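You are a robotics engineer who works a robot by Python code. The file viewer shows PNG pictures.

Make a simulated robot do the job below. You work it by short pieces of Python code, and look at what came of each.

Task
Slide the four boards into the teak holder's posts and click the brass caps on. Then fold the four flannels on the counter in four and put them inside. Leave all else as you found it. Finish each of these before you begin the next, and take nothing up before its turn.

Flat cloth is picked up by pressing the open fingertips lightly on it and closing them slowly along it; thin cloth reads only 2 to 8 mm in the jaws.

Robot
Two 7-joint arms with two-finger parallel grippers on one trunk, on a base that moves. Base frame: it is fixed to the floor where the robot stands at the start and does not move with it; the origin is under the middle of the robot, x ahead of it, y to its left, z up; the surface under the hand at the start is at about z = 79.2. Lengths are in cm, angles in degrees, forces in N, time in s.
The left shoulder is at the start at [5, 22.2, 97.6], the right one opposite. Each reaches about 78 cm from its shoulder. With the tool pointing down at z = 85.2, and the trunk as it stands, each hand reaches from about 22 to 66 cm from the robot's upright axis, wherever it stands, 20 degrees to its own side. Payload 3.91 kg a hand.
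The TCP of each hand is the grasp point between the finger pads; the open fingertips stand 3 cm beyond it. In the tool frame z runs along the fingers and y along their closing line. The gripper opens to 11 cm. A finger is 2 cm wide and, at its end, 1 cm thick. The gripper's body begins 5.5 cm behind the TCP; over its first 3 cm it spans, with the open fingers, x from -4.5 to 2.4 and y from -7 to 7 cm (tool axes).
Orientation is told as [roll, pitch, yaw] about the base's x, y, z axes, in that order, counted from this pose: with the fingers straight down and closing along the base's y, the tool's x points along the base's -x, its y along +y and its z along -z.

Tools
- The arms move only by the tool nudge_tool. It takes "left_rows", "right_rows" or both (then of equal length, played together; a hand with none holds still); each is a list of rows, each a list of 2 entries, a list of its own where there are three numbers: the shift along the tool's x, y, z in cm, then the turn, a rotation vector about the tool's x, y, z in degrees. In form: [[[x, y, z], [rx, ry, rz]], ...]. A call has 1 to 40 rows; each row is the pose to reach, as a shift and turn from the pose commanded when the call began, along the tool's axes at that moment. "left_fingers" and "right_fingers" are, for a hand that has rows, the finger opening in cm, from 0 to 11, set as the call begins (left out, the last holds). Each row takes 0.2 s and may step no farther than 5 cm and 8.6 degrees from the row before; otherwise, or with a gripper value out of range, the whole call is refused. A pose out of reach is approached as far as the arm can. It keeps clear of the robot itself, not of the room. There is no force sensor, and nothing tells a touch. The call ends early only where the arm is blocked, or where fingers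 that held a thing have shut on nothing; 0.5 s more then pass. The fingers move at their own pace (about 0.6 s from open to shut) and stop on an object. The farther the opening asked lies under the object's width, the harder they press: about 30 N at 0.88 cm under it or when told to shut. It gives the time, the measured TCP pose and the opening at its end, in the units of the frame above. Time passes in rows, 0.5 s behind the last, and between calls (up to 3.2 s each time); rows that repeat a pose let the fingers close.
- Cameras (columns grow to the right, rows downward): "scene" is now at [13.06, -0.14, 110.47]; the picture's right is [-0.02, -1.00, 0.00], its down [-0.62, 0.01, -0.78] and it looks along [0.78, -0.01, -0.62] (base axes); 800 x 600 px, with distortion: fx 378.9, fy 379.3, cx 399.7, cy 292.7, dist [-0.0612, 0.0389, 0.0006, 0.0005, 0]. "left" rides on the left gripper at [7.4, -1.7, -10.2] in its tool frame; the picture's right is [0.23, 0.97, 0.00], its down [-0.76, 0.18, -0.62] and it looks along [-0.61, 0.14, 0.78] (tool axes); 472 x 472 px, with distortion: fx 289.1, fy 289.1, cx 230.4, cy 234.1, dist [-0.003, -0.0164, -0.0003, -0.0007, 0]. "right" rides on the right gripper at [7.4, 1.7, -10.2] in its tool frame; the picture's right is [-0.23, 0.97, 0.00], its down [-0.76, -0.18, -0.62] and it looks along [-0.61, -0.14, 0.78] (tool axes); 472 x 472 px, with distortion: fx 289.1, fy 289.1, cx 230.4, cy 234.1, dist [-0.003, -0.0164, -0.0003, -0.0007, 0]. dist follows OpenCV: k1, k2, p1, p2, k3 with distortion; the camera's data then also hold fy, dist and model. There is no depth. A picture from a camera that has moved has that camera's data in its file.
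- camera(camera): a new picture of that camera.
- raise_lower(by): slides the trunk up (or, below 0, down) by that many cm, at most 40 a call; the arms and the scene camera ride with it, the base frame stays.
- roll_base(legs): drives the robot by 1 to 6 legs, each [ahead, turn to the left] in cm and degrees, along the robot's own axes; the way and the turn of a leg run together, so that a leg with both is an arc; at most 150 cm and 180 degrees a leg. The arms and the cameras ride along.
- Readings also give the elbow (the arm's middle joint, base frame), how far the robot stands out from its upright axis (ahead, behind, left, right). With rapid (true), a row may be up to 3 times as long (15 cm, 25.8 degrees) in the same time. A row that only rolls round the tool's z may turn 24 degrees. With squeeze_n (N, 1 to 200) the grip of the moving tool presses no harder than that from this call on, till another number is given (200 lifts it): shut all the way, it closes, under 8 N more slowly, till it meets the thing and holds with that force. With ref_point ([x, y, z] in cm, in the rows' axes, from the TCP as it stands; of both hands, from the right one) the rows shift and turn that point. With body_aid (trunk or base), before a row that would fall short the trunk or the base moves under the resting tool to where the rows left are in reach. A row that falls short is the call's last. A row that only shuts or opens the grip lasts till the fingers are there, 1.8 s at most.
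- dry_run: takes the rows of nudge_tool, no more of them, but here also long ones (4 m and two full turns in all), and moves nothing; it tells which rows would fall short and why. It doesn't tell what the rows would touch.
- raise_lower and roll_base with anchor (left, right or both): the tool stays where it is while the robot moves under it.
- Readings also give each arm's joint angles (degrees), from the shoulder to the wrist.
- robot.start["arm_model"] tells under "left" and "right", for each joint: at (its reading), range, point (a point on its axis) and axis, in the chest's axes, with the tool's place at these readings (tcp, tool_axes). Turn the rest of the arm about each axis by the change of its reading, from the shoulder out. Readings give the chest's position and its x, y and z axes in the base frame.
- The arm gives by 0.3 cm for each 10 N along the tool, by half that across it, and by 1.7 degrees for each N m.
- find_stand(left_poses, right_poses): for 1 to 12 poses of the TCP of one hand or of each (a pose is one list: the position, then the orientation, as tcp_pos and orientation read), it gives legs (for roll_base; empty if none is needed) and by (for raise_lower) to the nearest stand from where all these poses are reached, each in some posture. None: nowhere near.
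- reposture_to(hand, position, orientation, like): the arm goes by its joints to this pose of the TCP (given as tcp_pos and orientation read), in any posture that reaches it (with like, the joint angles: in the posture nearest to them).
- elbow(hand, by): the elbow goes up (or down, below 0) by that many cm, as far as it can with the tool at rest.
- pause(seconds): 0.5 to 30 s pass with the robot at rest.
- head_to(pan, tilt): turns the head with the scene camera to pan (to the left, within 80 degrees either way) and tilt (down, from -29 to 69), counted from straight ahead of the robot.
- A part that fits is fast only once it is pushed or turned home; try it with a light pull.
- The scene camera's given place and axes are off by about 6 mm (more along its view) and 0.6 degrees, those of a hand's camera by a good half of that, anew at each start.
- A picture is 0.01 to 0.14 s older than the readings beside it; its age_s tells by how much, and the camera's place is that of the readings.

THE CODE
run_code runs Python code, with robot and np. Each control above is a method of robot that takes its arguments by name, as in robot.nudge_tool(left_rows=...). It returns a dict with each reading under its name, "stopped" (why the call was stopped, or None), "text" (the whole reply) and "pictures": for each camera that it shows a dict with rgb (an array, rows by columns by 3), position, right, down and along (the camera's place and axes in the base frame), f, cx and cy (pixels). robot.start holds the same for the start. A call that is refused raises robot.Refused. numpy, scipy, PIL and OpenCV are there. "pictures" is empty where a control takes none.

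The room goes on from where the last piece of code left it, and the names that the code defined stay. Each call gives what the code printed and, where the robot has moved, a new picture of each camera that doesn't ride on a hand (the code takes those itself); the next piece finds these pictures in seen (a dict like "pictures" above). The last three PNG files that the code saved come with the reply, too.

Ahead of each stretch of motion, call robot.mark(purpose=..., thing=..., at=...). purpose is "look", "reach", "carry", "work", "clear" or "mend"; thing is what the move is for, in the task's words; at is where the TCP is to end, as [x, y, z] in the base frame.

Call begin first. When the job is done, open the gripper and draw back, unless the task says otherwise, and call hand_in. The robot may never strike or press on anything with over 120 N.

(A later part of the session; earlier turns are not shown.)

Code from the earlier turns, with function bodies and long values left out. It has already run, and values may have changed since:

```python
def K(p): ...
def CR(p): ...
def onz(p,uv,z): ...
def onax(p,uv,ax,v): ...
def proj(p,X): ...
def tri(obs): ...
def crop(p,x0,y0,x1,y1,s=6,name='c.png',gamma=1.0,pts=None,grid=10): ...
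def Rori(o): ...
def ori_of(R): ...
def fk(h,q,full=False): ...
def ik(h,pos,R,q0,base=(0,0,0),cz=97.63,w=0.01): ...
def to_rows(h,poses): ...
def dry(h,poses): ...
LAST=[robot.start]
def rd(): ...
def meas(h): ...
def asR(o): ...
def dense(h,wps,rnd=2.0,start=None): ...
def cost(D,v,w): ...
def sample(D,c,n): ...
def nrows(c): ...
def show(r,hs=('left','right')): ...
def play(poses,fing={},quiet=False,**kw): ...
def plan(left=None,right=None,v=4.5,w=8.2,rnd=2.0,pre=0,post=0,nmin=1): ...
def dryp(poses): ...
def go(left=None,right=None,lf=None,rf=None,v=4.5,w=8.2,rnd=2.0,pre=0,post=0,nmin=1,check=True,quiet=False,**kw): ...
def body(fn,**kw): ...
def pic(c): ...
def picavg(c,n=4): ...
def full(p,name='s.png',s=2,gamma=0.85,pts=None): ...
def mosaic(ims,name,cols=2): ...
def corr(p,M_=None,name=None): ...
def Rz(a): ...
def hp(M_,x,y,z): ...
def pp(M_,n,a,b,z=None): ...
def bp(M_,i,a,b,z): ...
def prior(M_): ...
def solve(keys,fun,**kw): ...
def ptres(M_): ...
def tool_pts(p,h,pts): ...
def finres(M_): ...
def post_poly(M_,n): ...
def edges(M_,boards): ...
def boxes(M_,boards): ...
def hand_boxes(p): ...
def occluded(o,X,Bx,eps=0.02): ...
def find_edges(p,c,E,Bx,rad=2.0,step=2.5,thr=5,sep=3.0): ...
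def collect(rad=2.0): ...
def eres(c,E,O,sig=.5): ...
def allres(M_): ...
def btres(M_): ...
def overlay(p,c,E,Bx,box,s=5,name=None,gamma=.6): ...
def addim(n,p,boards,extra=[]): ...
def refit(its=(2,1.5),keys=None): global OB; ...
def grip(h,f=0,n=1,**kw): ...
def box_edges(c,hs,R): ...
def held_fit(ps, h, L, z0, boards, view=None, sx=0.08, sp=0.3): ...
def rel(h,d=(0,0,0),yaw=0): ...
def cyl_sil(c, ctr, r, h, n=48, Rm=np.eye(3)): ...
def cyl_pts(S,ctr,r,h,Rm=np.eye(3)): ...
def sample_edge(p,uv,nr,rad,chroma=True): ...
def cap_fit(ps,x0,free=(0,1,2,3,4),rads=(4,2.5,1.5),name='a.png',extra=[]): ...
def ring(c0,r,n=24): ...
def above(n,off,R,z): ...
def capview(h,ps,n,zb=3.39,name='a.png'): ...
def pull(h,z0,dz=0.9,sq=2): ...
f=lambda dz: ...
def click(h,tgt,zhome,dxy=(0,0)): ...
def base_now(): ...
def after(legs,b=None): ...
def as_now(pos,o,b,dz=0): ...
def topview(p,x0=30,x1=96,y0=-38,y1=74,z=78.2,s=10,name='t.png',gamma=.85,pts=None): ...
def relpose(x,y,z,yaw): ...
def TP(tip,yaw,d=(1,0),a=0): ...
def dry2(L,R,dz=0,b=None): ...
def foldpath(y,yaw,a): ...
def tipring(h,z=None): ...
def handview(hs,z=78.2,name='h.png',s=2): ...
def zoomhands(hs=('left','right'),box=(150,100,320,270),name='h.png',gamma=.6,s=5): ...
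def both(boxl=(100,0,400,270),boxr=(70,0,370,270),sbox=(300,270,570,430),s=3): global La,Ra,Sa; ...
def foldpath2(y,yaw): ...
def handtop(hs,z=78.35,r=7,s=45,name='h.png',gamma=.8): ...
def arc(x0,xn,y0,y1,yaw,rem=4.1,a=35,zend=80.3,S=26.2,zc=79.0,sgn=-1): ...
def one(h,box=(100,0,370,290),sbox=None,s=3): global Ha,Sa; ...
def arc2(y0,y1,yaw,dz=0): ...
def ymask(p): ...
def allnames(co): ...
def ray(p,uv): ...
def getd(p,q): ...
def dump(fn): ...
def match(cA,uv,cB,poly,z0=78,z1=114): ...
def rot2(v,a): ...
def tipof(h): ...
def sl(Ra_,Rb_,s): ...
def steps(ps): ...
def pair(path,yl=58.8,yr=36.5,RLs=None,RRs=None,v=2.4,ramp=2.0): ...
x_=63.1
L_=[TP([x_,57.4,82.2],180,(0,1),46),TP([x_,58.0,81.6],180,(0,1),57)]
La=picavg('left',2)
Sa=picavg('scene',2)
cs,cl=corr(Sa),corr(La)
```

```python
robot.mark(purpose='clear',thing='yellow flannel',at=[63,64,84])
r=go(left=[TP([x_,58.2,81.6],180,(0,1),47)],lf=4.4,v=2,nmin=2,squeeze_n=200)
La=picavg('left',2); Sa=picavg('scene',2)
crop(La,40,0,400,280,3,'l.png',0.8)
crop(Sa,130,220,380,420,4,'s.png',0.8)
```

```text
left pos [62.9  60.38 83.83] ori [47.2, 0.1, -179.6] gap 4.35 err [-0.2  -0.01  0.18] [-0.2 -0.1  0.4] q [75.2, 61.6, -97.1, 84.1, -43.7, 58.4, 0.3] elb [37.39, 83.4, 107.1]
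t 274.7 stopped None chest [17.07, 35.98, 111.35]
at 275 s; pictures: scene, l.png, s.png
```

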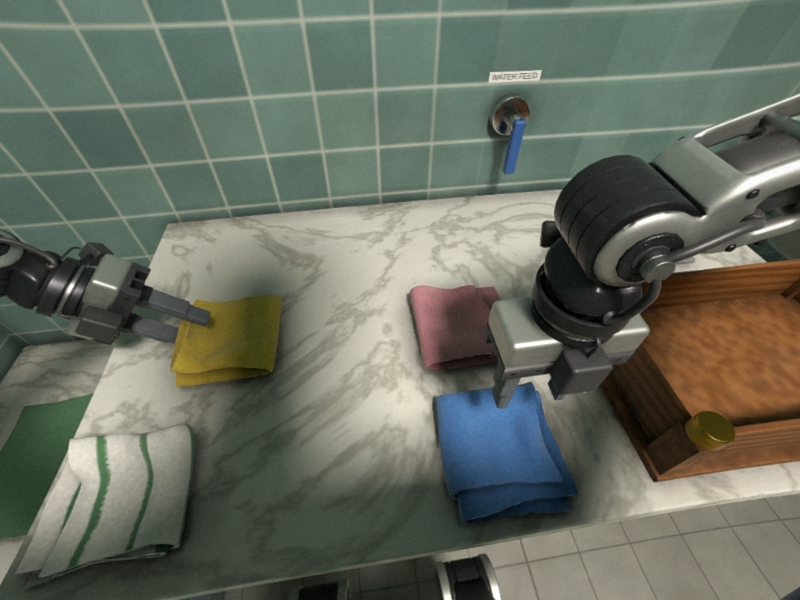

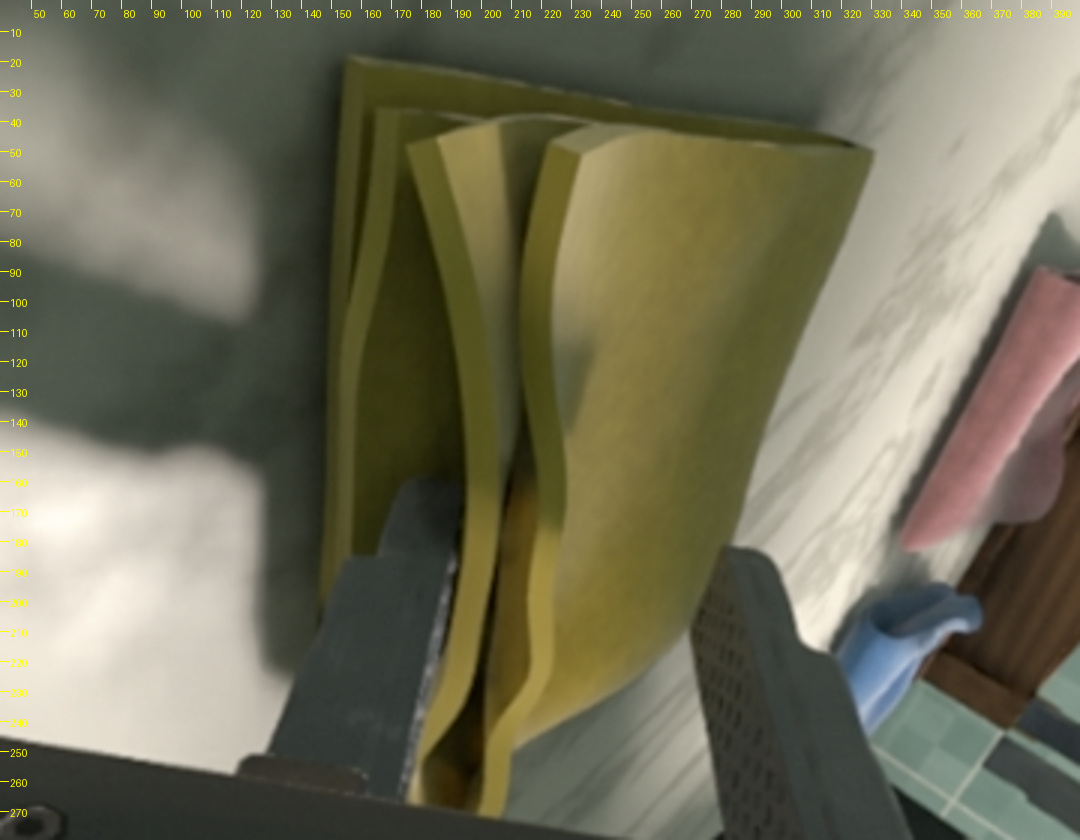

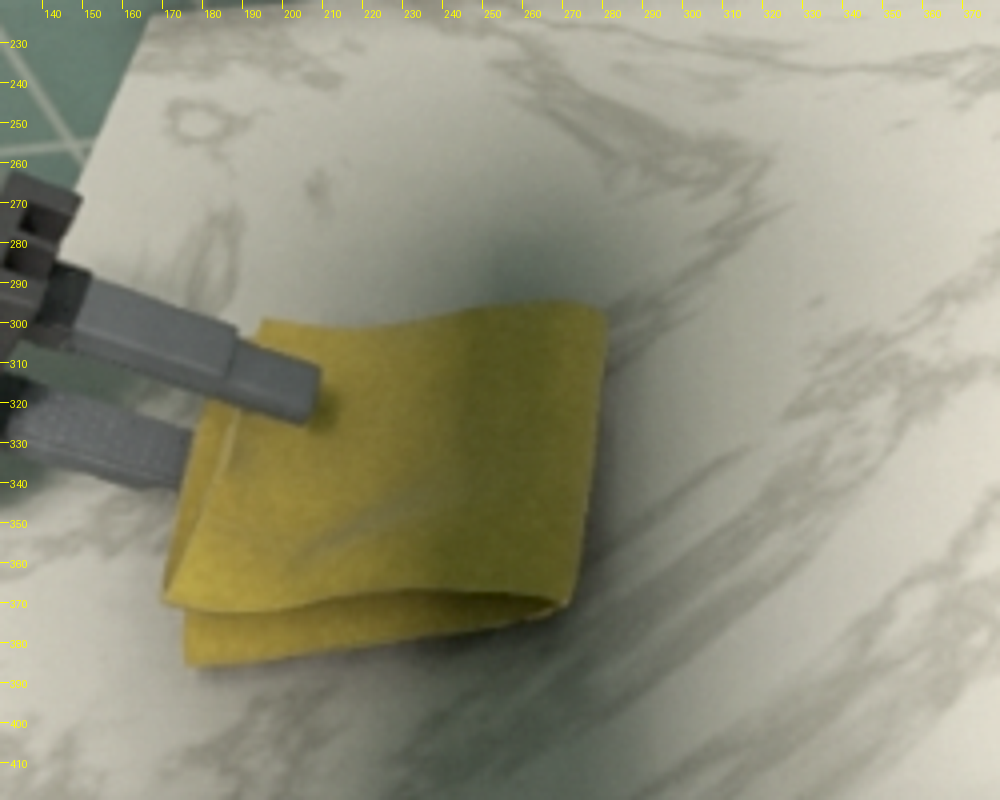

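```python
robot.mark(purpose='clear',thing='yellow flannel',at=[62,76,93])
L_=[TP([x_,62.3,81.2],180,(0,1),38),TP([63,65.5,82.5],180,(0,1),28),TP([62,75,90],165,(0,1),8)]
R_=[TP([44.2,25.5,84],-180,(0,1),10),TP([44.1,26.4,82.5],-180,(0,1),14)]
r=go(left=L_,right=R_,rf=4.4,v=2.6,rnd=2)
Ra=picavg('right',3); Sa=picavg('scene',3)
full(Ra,'r.png')
topview(Ra,33,54,10,34,79.2,36,'t.png',0.8)
topview(Sa,34,76,10,74,79,14,'s.png',0.8)
```

```text
left pos [61.73 75.48 93.12] ori [8.1, 2.1, 165.4] gap 4.35 err [-0.27  0.06  0.15] [-0.37  0.06  0.25] q [100.4, 70.3, -102.4, 89.4, -78.6, 84.8, 3.4] elb [33.8, 85.6, 113.1]
right pos [43.99 27.06 85.65] ori [13.7, 0.0, -179.8] gap 4.4 err [-0.11 -0.07  0.24] [0.3 0.  0.2] q [106.6, 15.4, -120.8, 128.3, -88.4, 72.8, 107.2] elb [50.3, 7.5, 118.7]
t 277.0 stopped None chest [17.08, 35.98, 111.36]
at 277 s; pictures: scene, r.png, t.png, s.png
```

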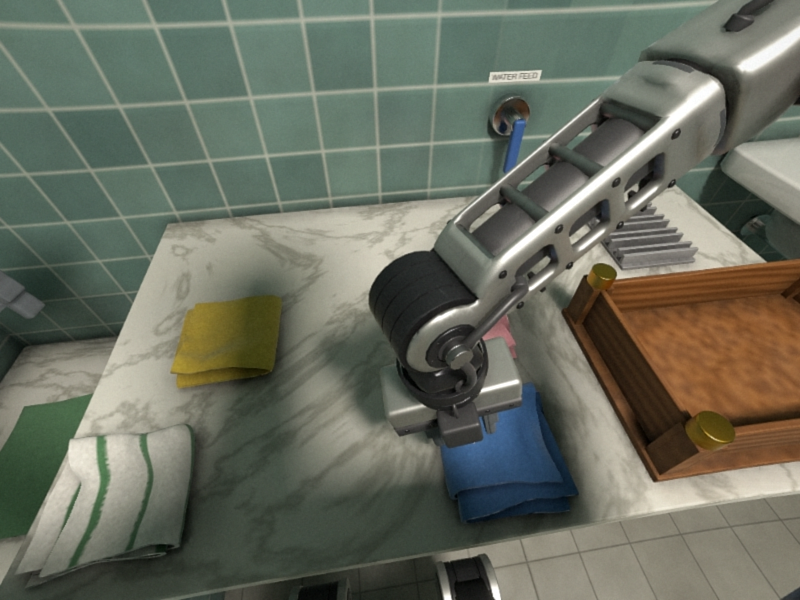

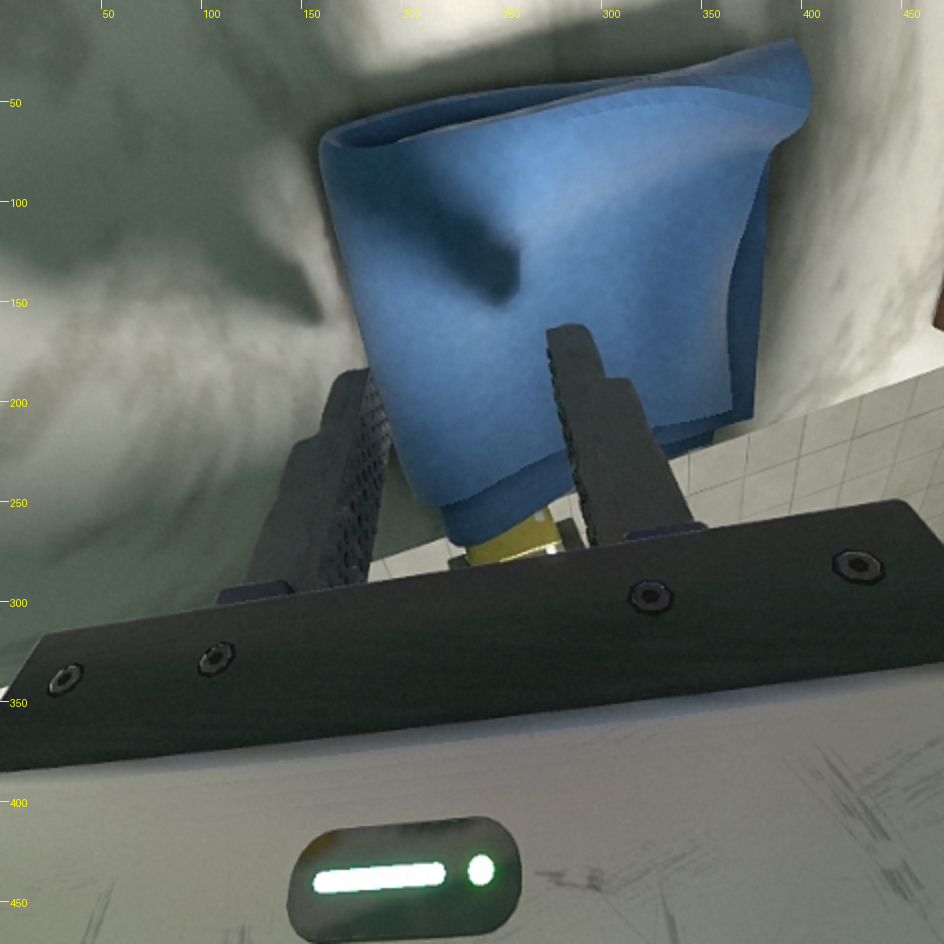

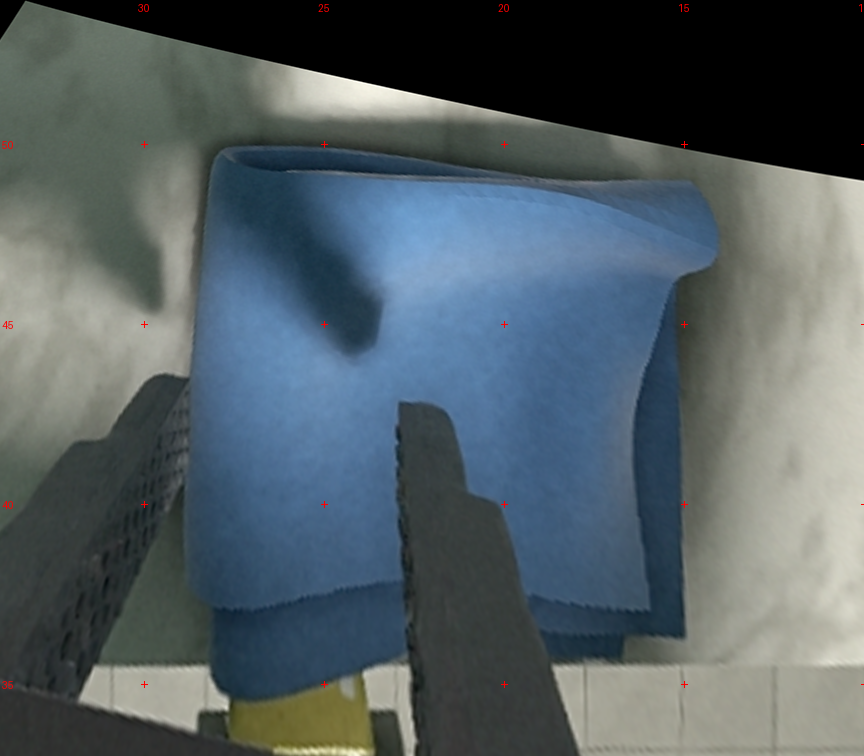

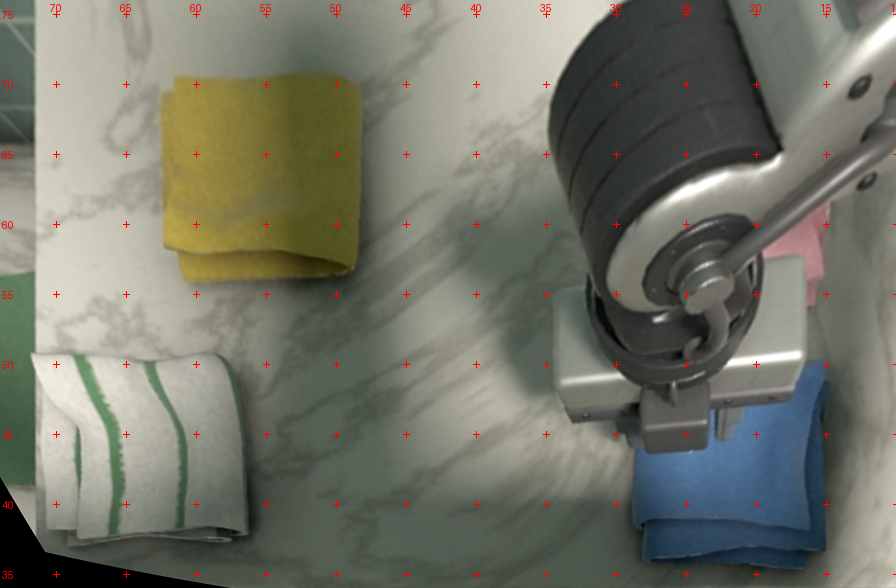

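```python
robot.mark(purpose='reach',thing='blue flannel',at=[44,27.5,81.3])
r=go(right=[TP([44.0,26.85,81.3],-182,(0.035,1),14),TP([44.0,26.85,78.4],-182,(0.035,1),14)],v=2,rnd=0.5)
Ra=picavg('right',2); crop(Ra,100,20,440,290,3,'r0.png',0.8)
Sb=picavg('scene',2); crop(Sb,380,360,620,540,4,'s0.png',0.7)
```

```text
right pos [43.93 27.56 81.69] ori [13.9, -0.1, 178.3] gap 4.44 err [-0.1  -0.02  0.38] [0.1 0.1 0.3] q [100.9, 12.5, -124.5, 124.5, -94.0, 70.5, 110.7] elb [51.2, 8.9, 115.8]
t 278.0 stopped None chest [17.04, 35.99, 111.38]
at 278 s; pictures: scene, r0.png, s0.png
```

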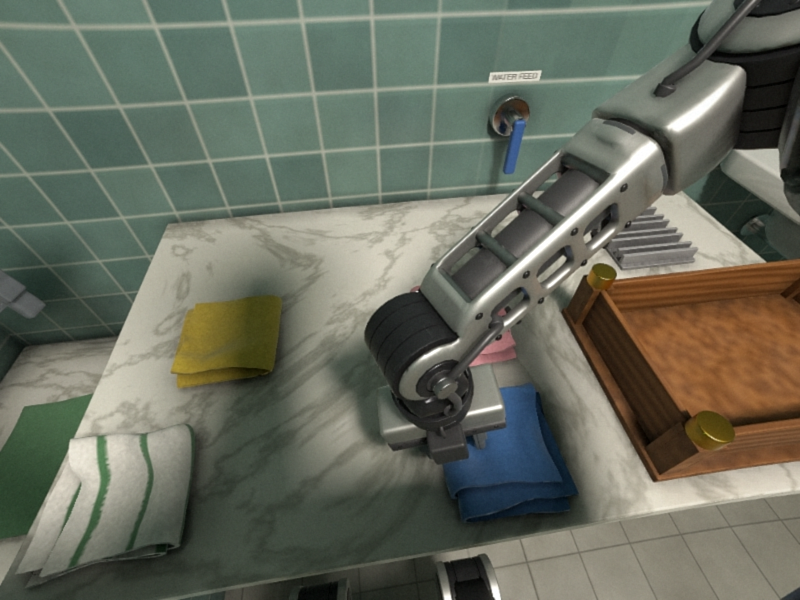

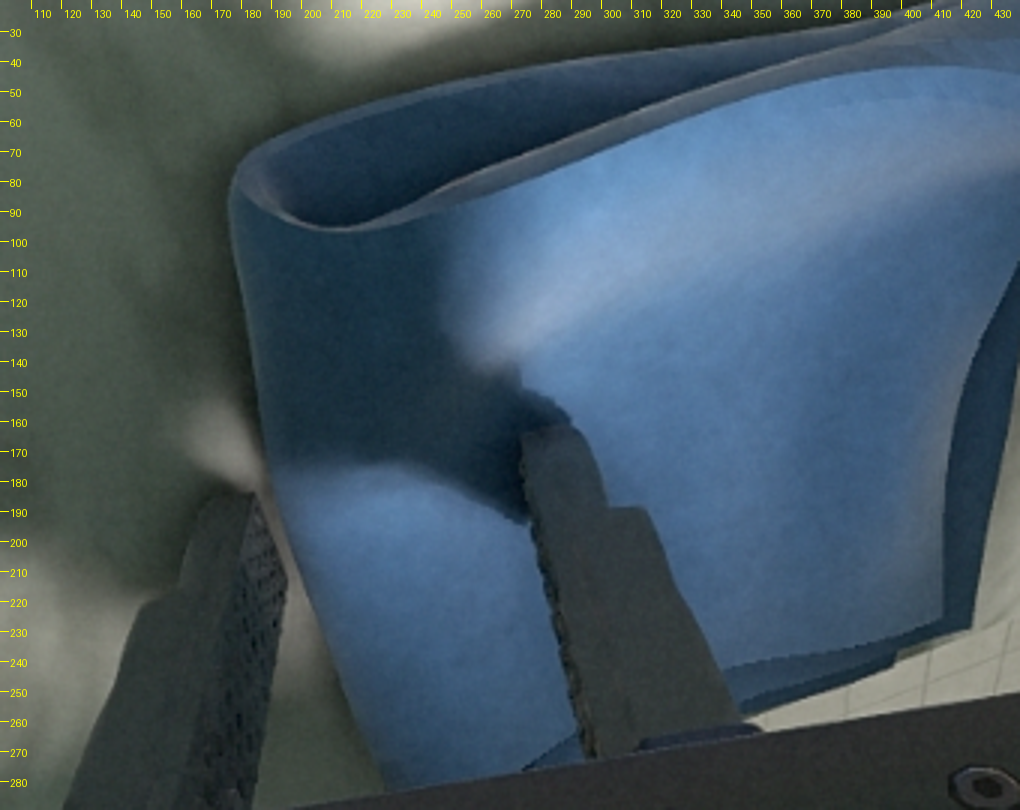

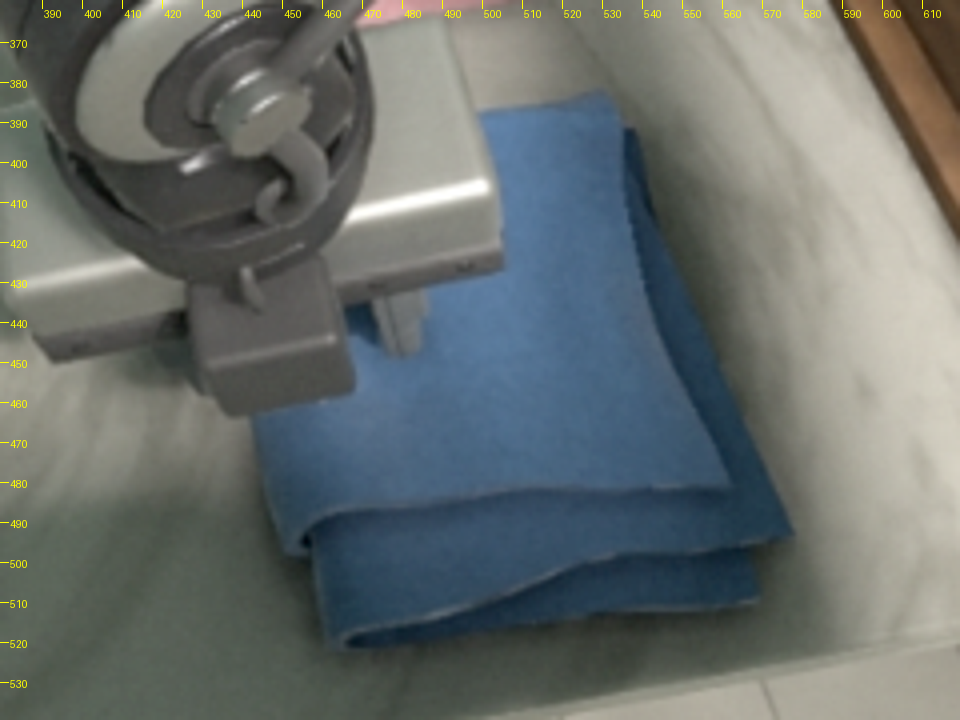

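```python
r=grip('right',0,squeeze_n=20)
Ra=picavg('right',2); crop(Ra,100,20,440,290,3,'r0.png',0.8)
Sb=picavg('scene',2); crop(Sb,380,360,620,540,4,'s0.png',0.7)
topview(Sb,33,54,10,34,79,30,'t.png',0.8)
```

```text
right pos [43.94 27.63 81.84] ori [14.2, 0.0, 178.5] gap 1.33 err [-0.09  0.05  0.53] [-0.2   0.01  0.5 ] q [101.0, 12.3, -124.2, 124.4, -93.6, 70.9, 110.6] elb [51.2, 9.1, 115.9]
t 280.2 stopped None chest [17.03, 35.99, 111.36]
at 280 s; pictures: scene, r0.png, s0.png, t.png
```

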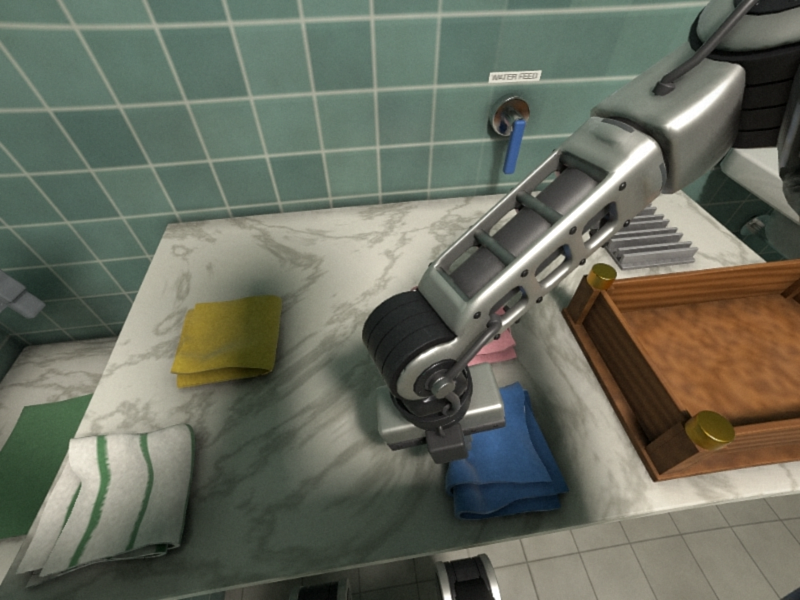

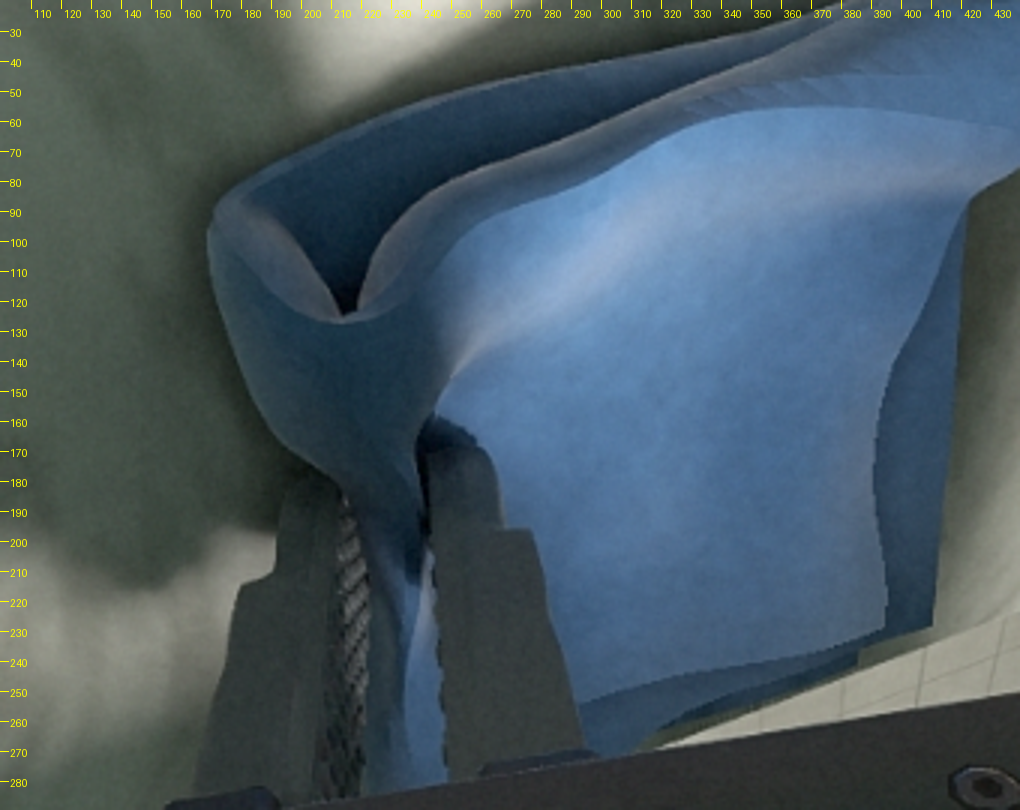

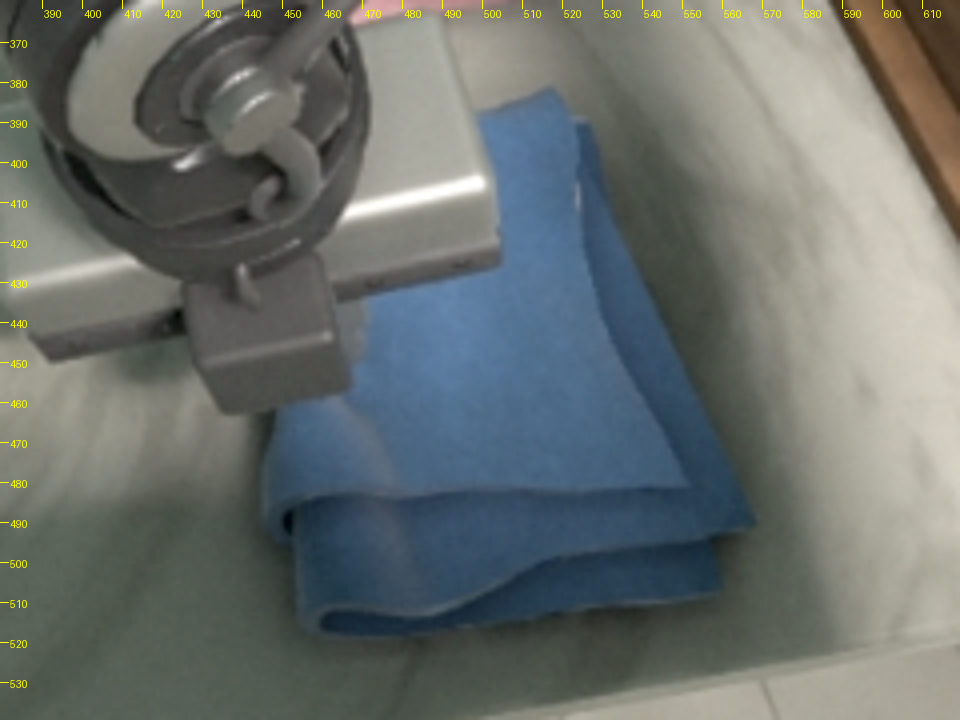

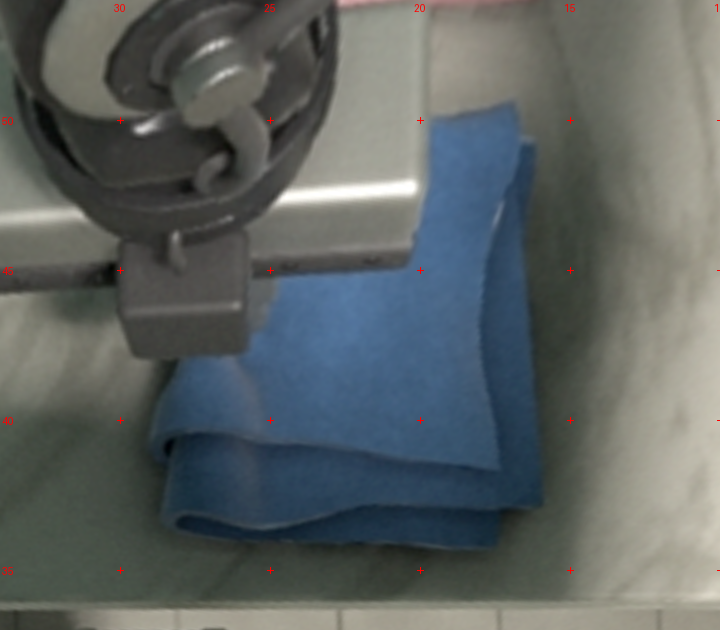

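```python
robot.mark(purpose='carry',thing='blue flannel',at=[49.9,-23,98])
R_=[TP([44.3,24.5,85],-182,(0,1),12),TP([46.5,17.5,95],-181,(0,1),8),TP([49.5,7,100],-180,(0,1),6),TP([49.9,-13,100],-180,(0,1),6),TP([49.9,-24,95],-180,(0,1),8)]
print(dry('right',R_))
r=robot.head_to(pan=-38,tilt=46); LAST[0]=r
r=go(right=R_,v=4.0,rnd=4)
Ra=picavg('right',2); full(Ra,'r0.png',2,0.8)
Sb=picavg('scene',2); full(Sb,'s0.png',2,0.8)
```

```text
every row is in reach
right pos [ 49.99 -23.7   98.07] ori [7.7, -0.2, -180.0] gap 0.95 err [ 0.09 -0.12  0.1 ] [ 0.3  0.2 -0. ] q [126.4, 94.0, -113.3, 87.5, -100.9, 102.2, -8.1] elb [22.39, -16.1, 110.5]
t 285.6 stopped None chest [17.08, 35.98, 111.32]
at 286 s; pictures: scene, r0.png, s0.png
```

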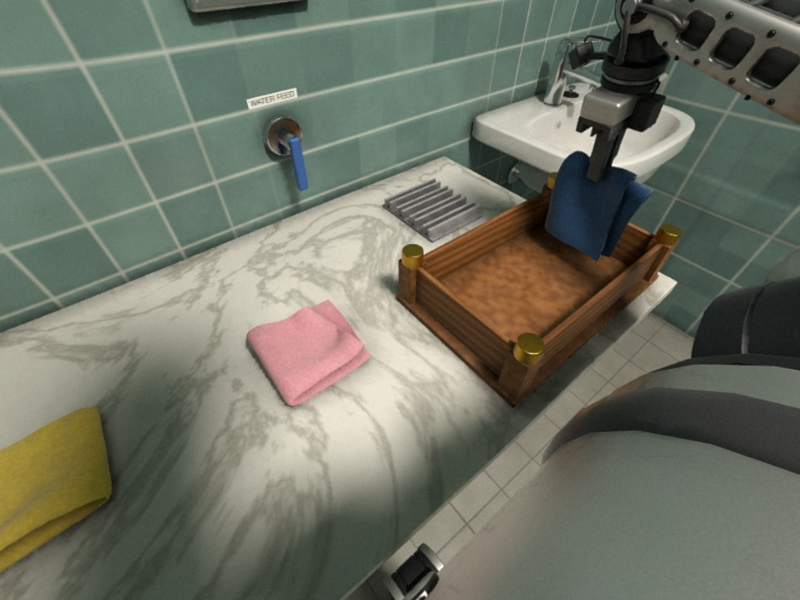

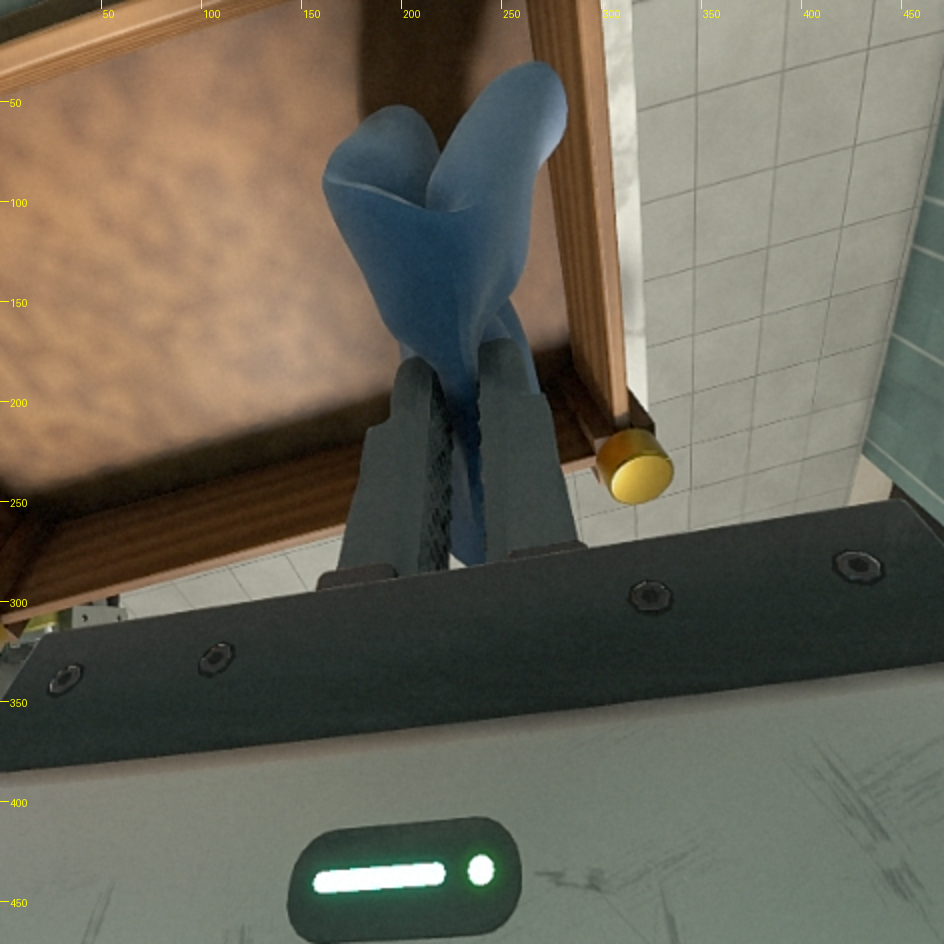

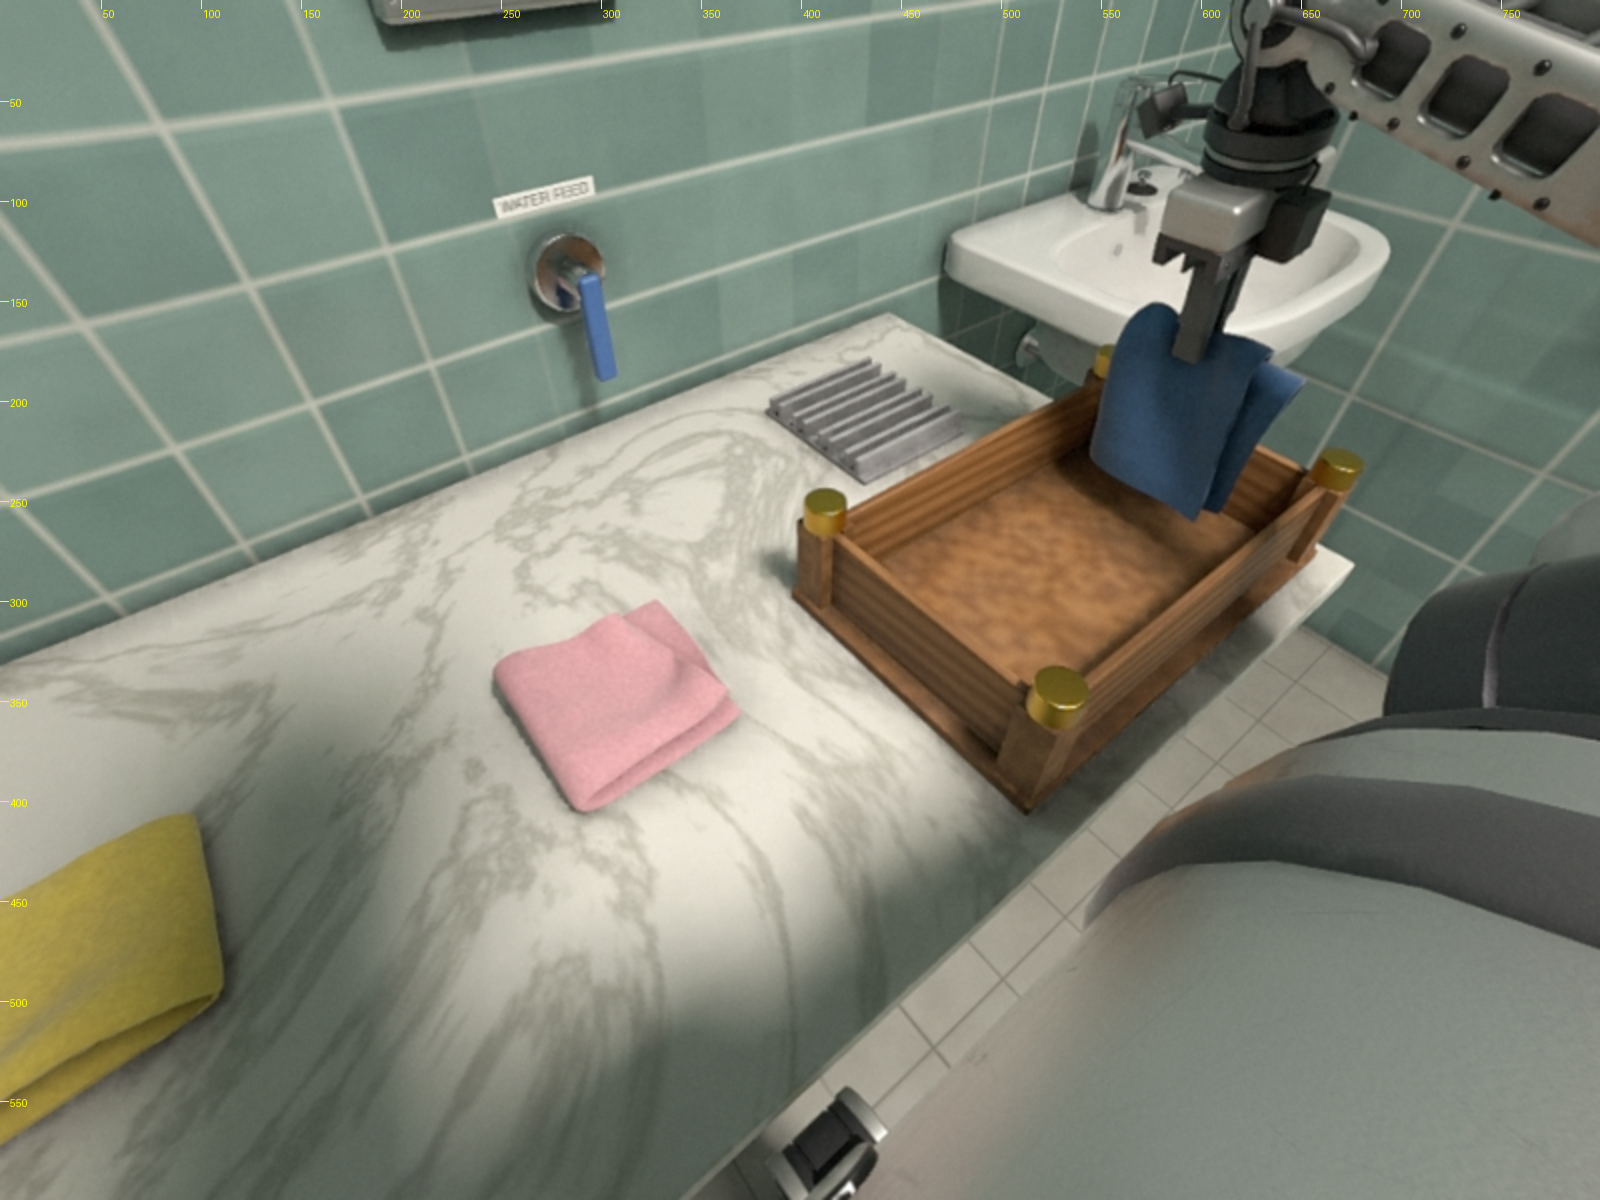

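```python
Ra=picavg('right',3); Sb=picavg('scene',3)
crop(Sb,520,130,700,300,6,'s0.png',0.6); crop(Ra,140,10,320,200,5,'r0.png',0.7)
cs,cr=corr(Sb),corr(Ra)
print(cs['position'])
for uv in [(546,230),(597,259),(607,256),(652,189),(636,175),(578,152)]:
    print(uv,[np.round(onax(cs,uv,1,y_),1) for y_ in(-22,-24,-26)])
for uv in [(200,53),(170,70),(265,31),(283,50),(162,88),(215,103)]:
    print(uv,[np.round(onz(cr,uv,z_),1) for z_ in(84,88,94)])
```

```text
[ 27.63  31.43 123.21]
(546, 230) [array([ 54.1, -22. ,  83.5]), array([ 55.1, -24. ,  82. ]), array([ 56.1, -26. ,  80.5])]
(597, 259) [array([ 44.1, -22. ,  83.6]), array([ 44.7, -24. ,  82.1]), array([ 45.3, -26. ,  80.6])]
(607, 256) [array([ 42.9, -22. ,  85. ]), array([ 43.5, -24. ,  83.6]), array([ 44. , -26. ,  82.1])]
(652, 189) [array([ 41.6, -22. ,  97.5]), array([ 42.1, -24. ,  96.5]), array([ 42.7, -26. ,  95.5])]
(636, 175) [array([ 44.2, -22. ,  98.4]), array([ 44.9, -24. ,  97.4]), array([ 45.5, -26. ,  96.5])]
(578, 152) [array([ 53.1, -22. ,  98.2]), array([ 54.1, -24. ,  97.3]), array([ 55. , -26. ,  96.3])]
(200, 53) [array([ 55.2, -24.5,  84. ]), array([ 55.6, -24.4,  88. ]), array([ 56.2, -24.3,  94. ])]
(170, 70) [array([ 54.7, -22. ,  84. ]), array([ 55.2, -22.3,  88. ]), array([ 55.9, -22.8,  94. ])]
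(265, 31) [array([ 55.4, -29.3,  84. ]), array([ 55.7, -28.5,  88. ]), array([ 56.3, -27.1,  94. ])]
(283, 50) [array([ 53.9, -30.5,  84. ]), array([ 54.5, -29.4,  88. ]), array([ 55.4, -27.8,  94. ])]
(162, 88) [array([ 53.7, -21. ,  84. ]), array([ 54.3, -21.5,  88. ]), array([ 55.3, -22.2,  94. ])]
(215, 103) [array([ 51.6, -24.6,  84. ]), array([ 52.6, -24.5,  88. ]), array([ 54.1, -24.4,  94. ])]
at 287 s; pictures: s0.png, r0.png
```

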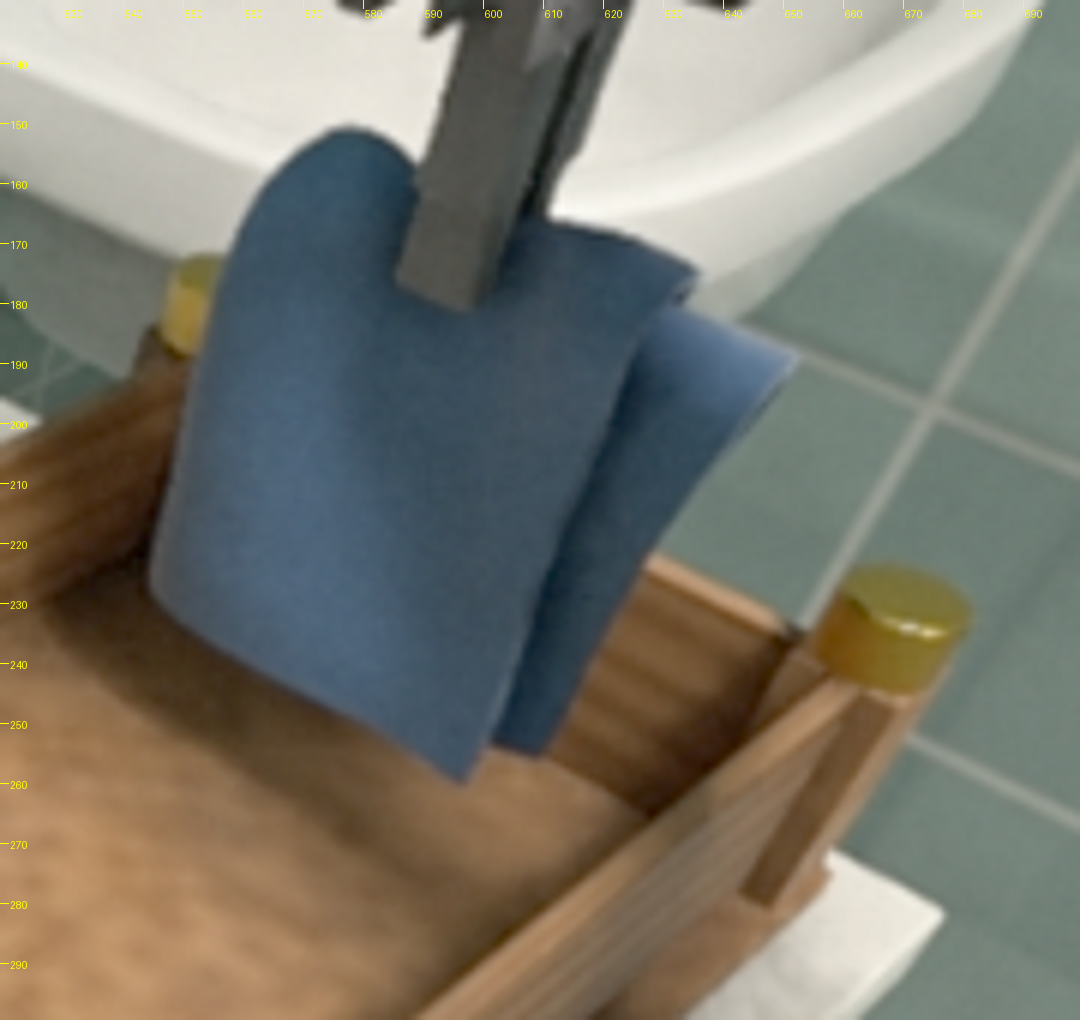

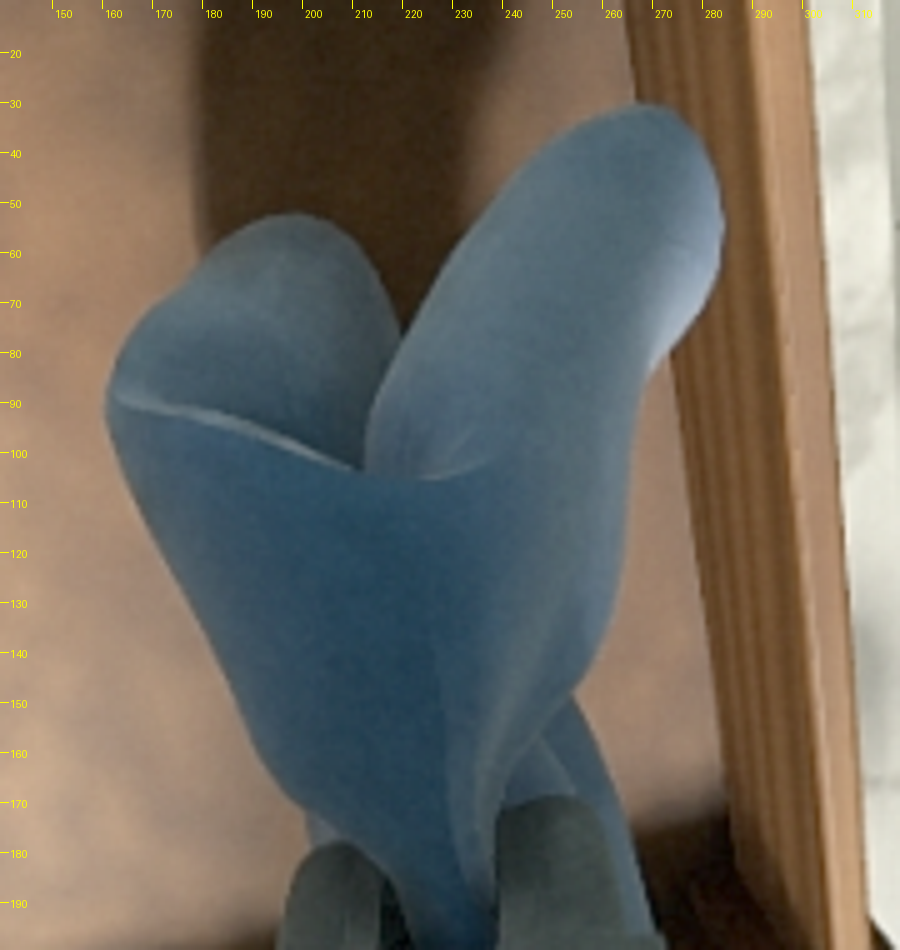

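```python
def laypath(x,yh,zf,sg,L=12.3,reach=10.75,a=14,yaw=-180):
    # yh: where the hem is to lie, sg: direction (+1/-1 in y) in which the hand lays
    pts=[(2.4,L+1.9,8),(1.0,L+0.8,8),(1.7,L-0.5,9),(5.7,L*0.7,11),(9.0,4.6,13),(reach,0.85,a)]
    return [TP([x,yh+sg*d_,zf+h_],yaw,(0,sg),a_) for d_,h_,a_ in pts]
R_=laypath(49.9,-29.0,79.2,1)
robot.mark(purpose='carry',thing='blue flannel',at=list(np.round(R_[-1][0],1)))
r=go(right=R_,v=2.0,rnd=1.5)
Ra=picavg('right',2); full(Ra,'r0.png',2,0.8)
Sb=picavg('scene',2); crop(Sb,460,130,700,330,5,'s0.png',0.6)
topview(Ra,37,61,-33,-9,80,36,'t.png',0.7)
```

```text
right pos [ 50.08 -17.42  83.54] ori [14.5, 0.1, -180.0] gap 1.0 err [0.18 0.1  0.58] [-0.5 -0.1 -0. ] q [108.0, 92.6, -125.3, 102.7, -109.4, 76.5, 14.8] elb [22.7, -16.0, 110.3]
t 289.5 stopped None chest [17.03, 36.06, 111.34]
at 289 s; pictures: scene, r0.png, s0.png, t.png
```

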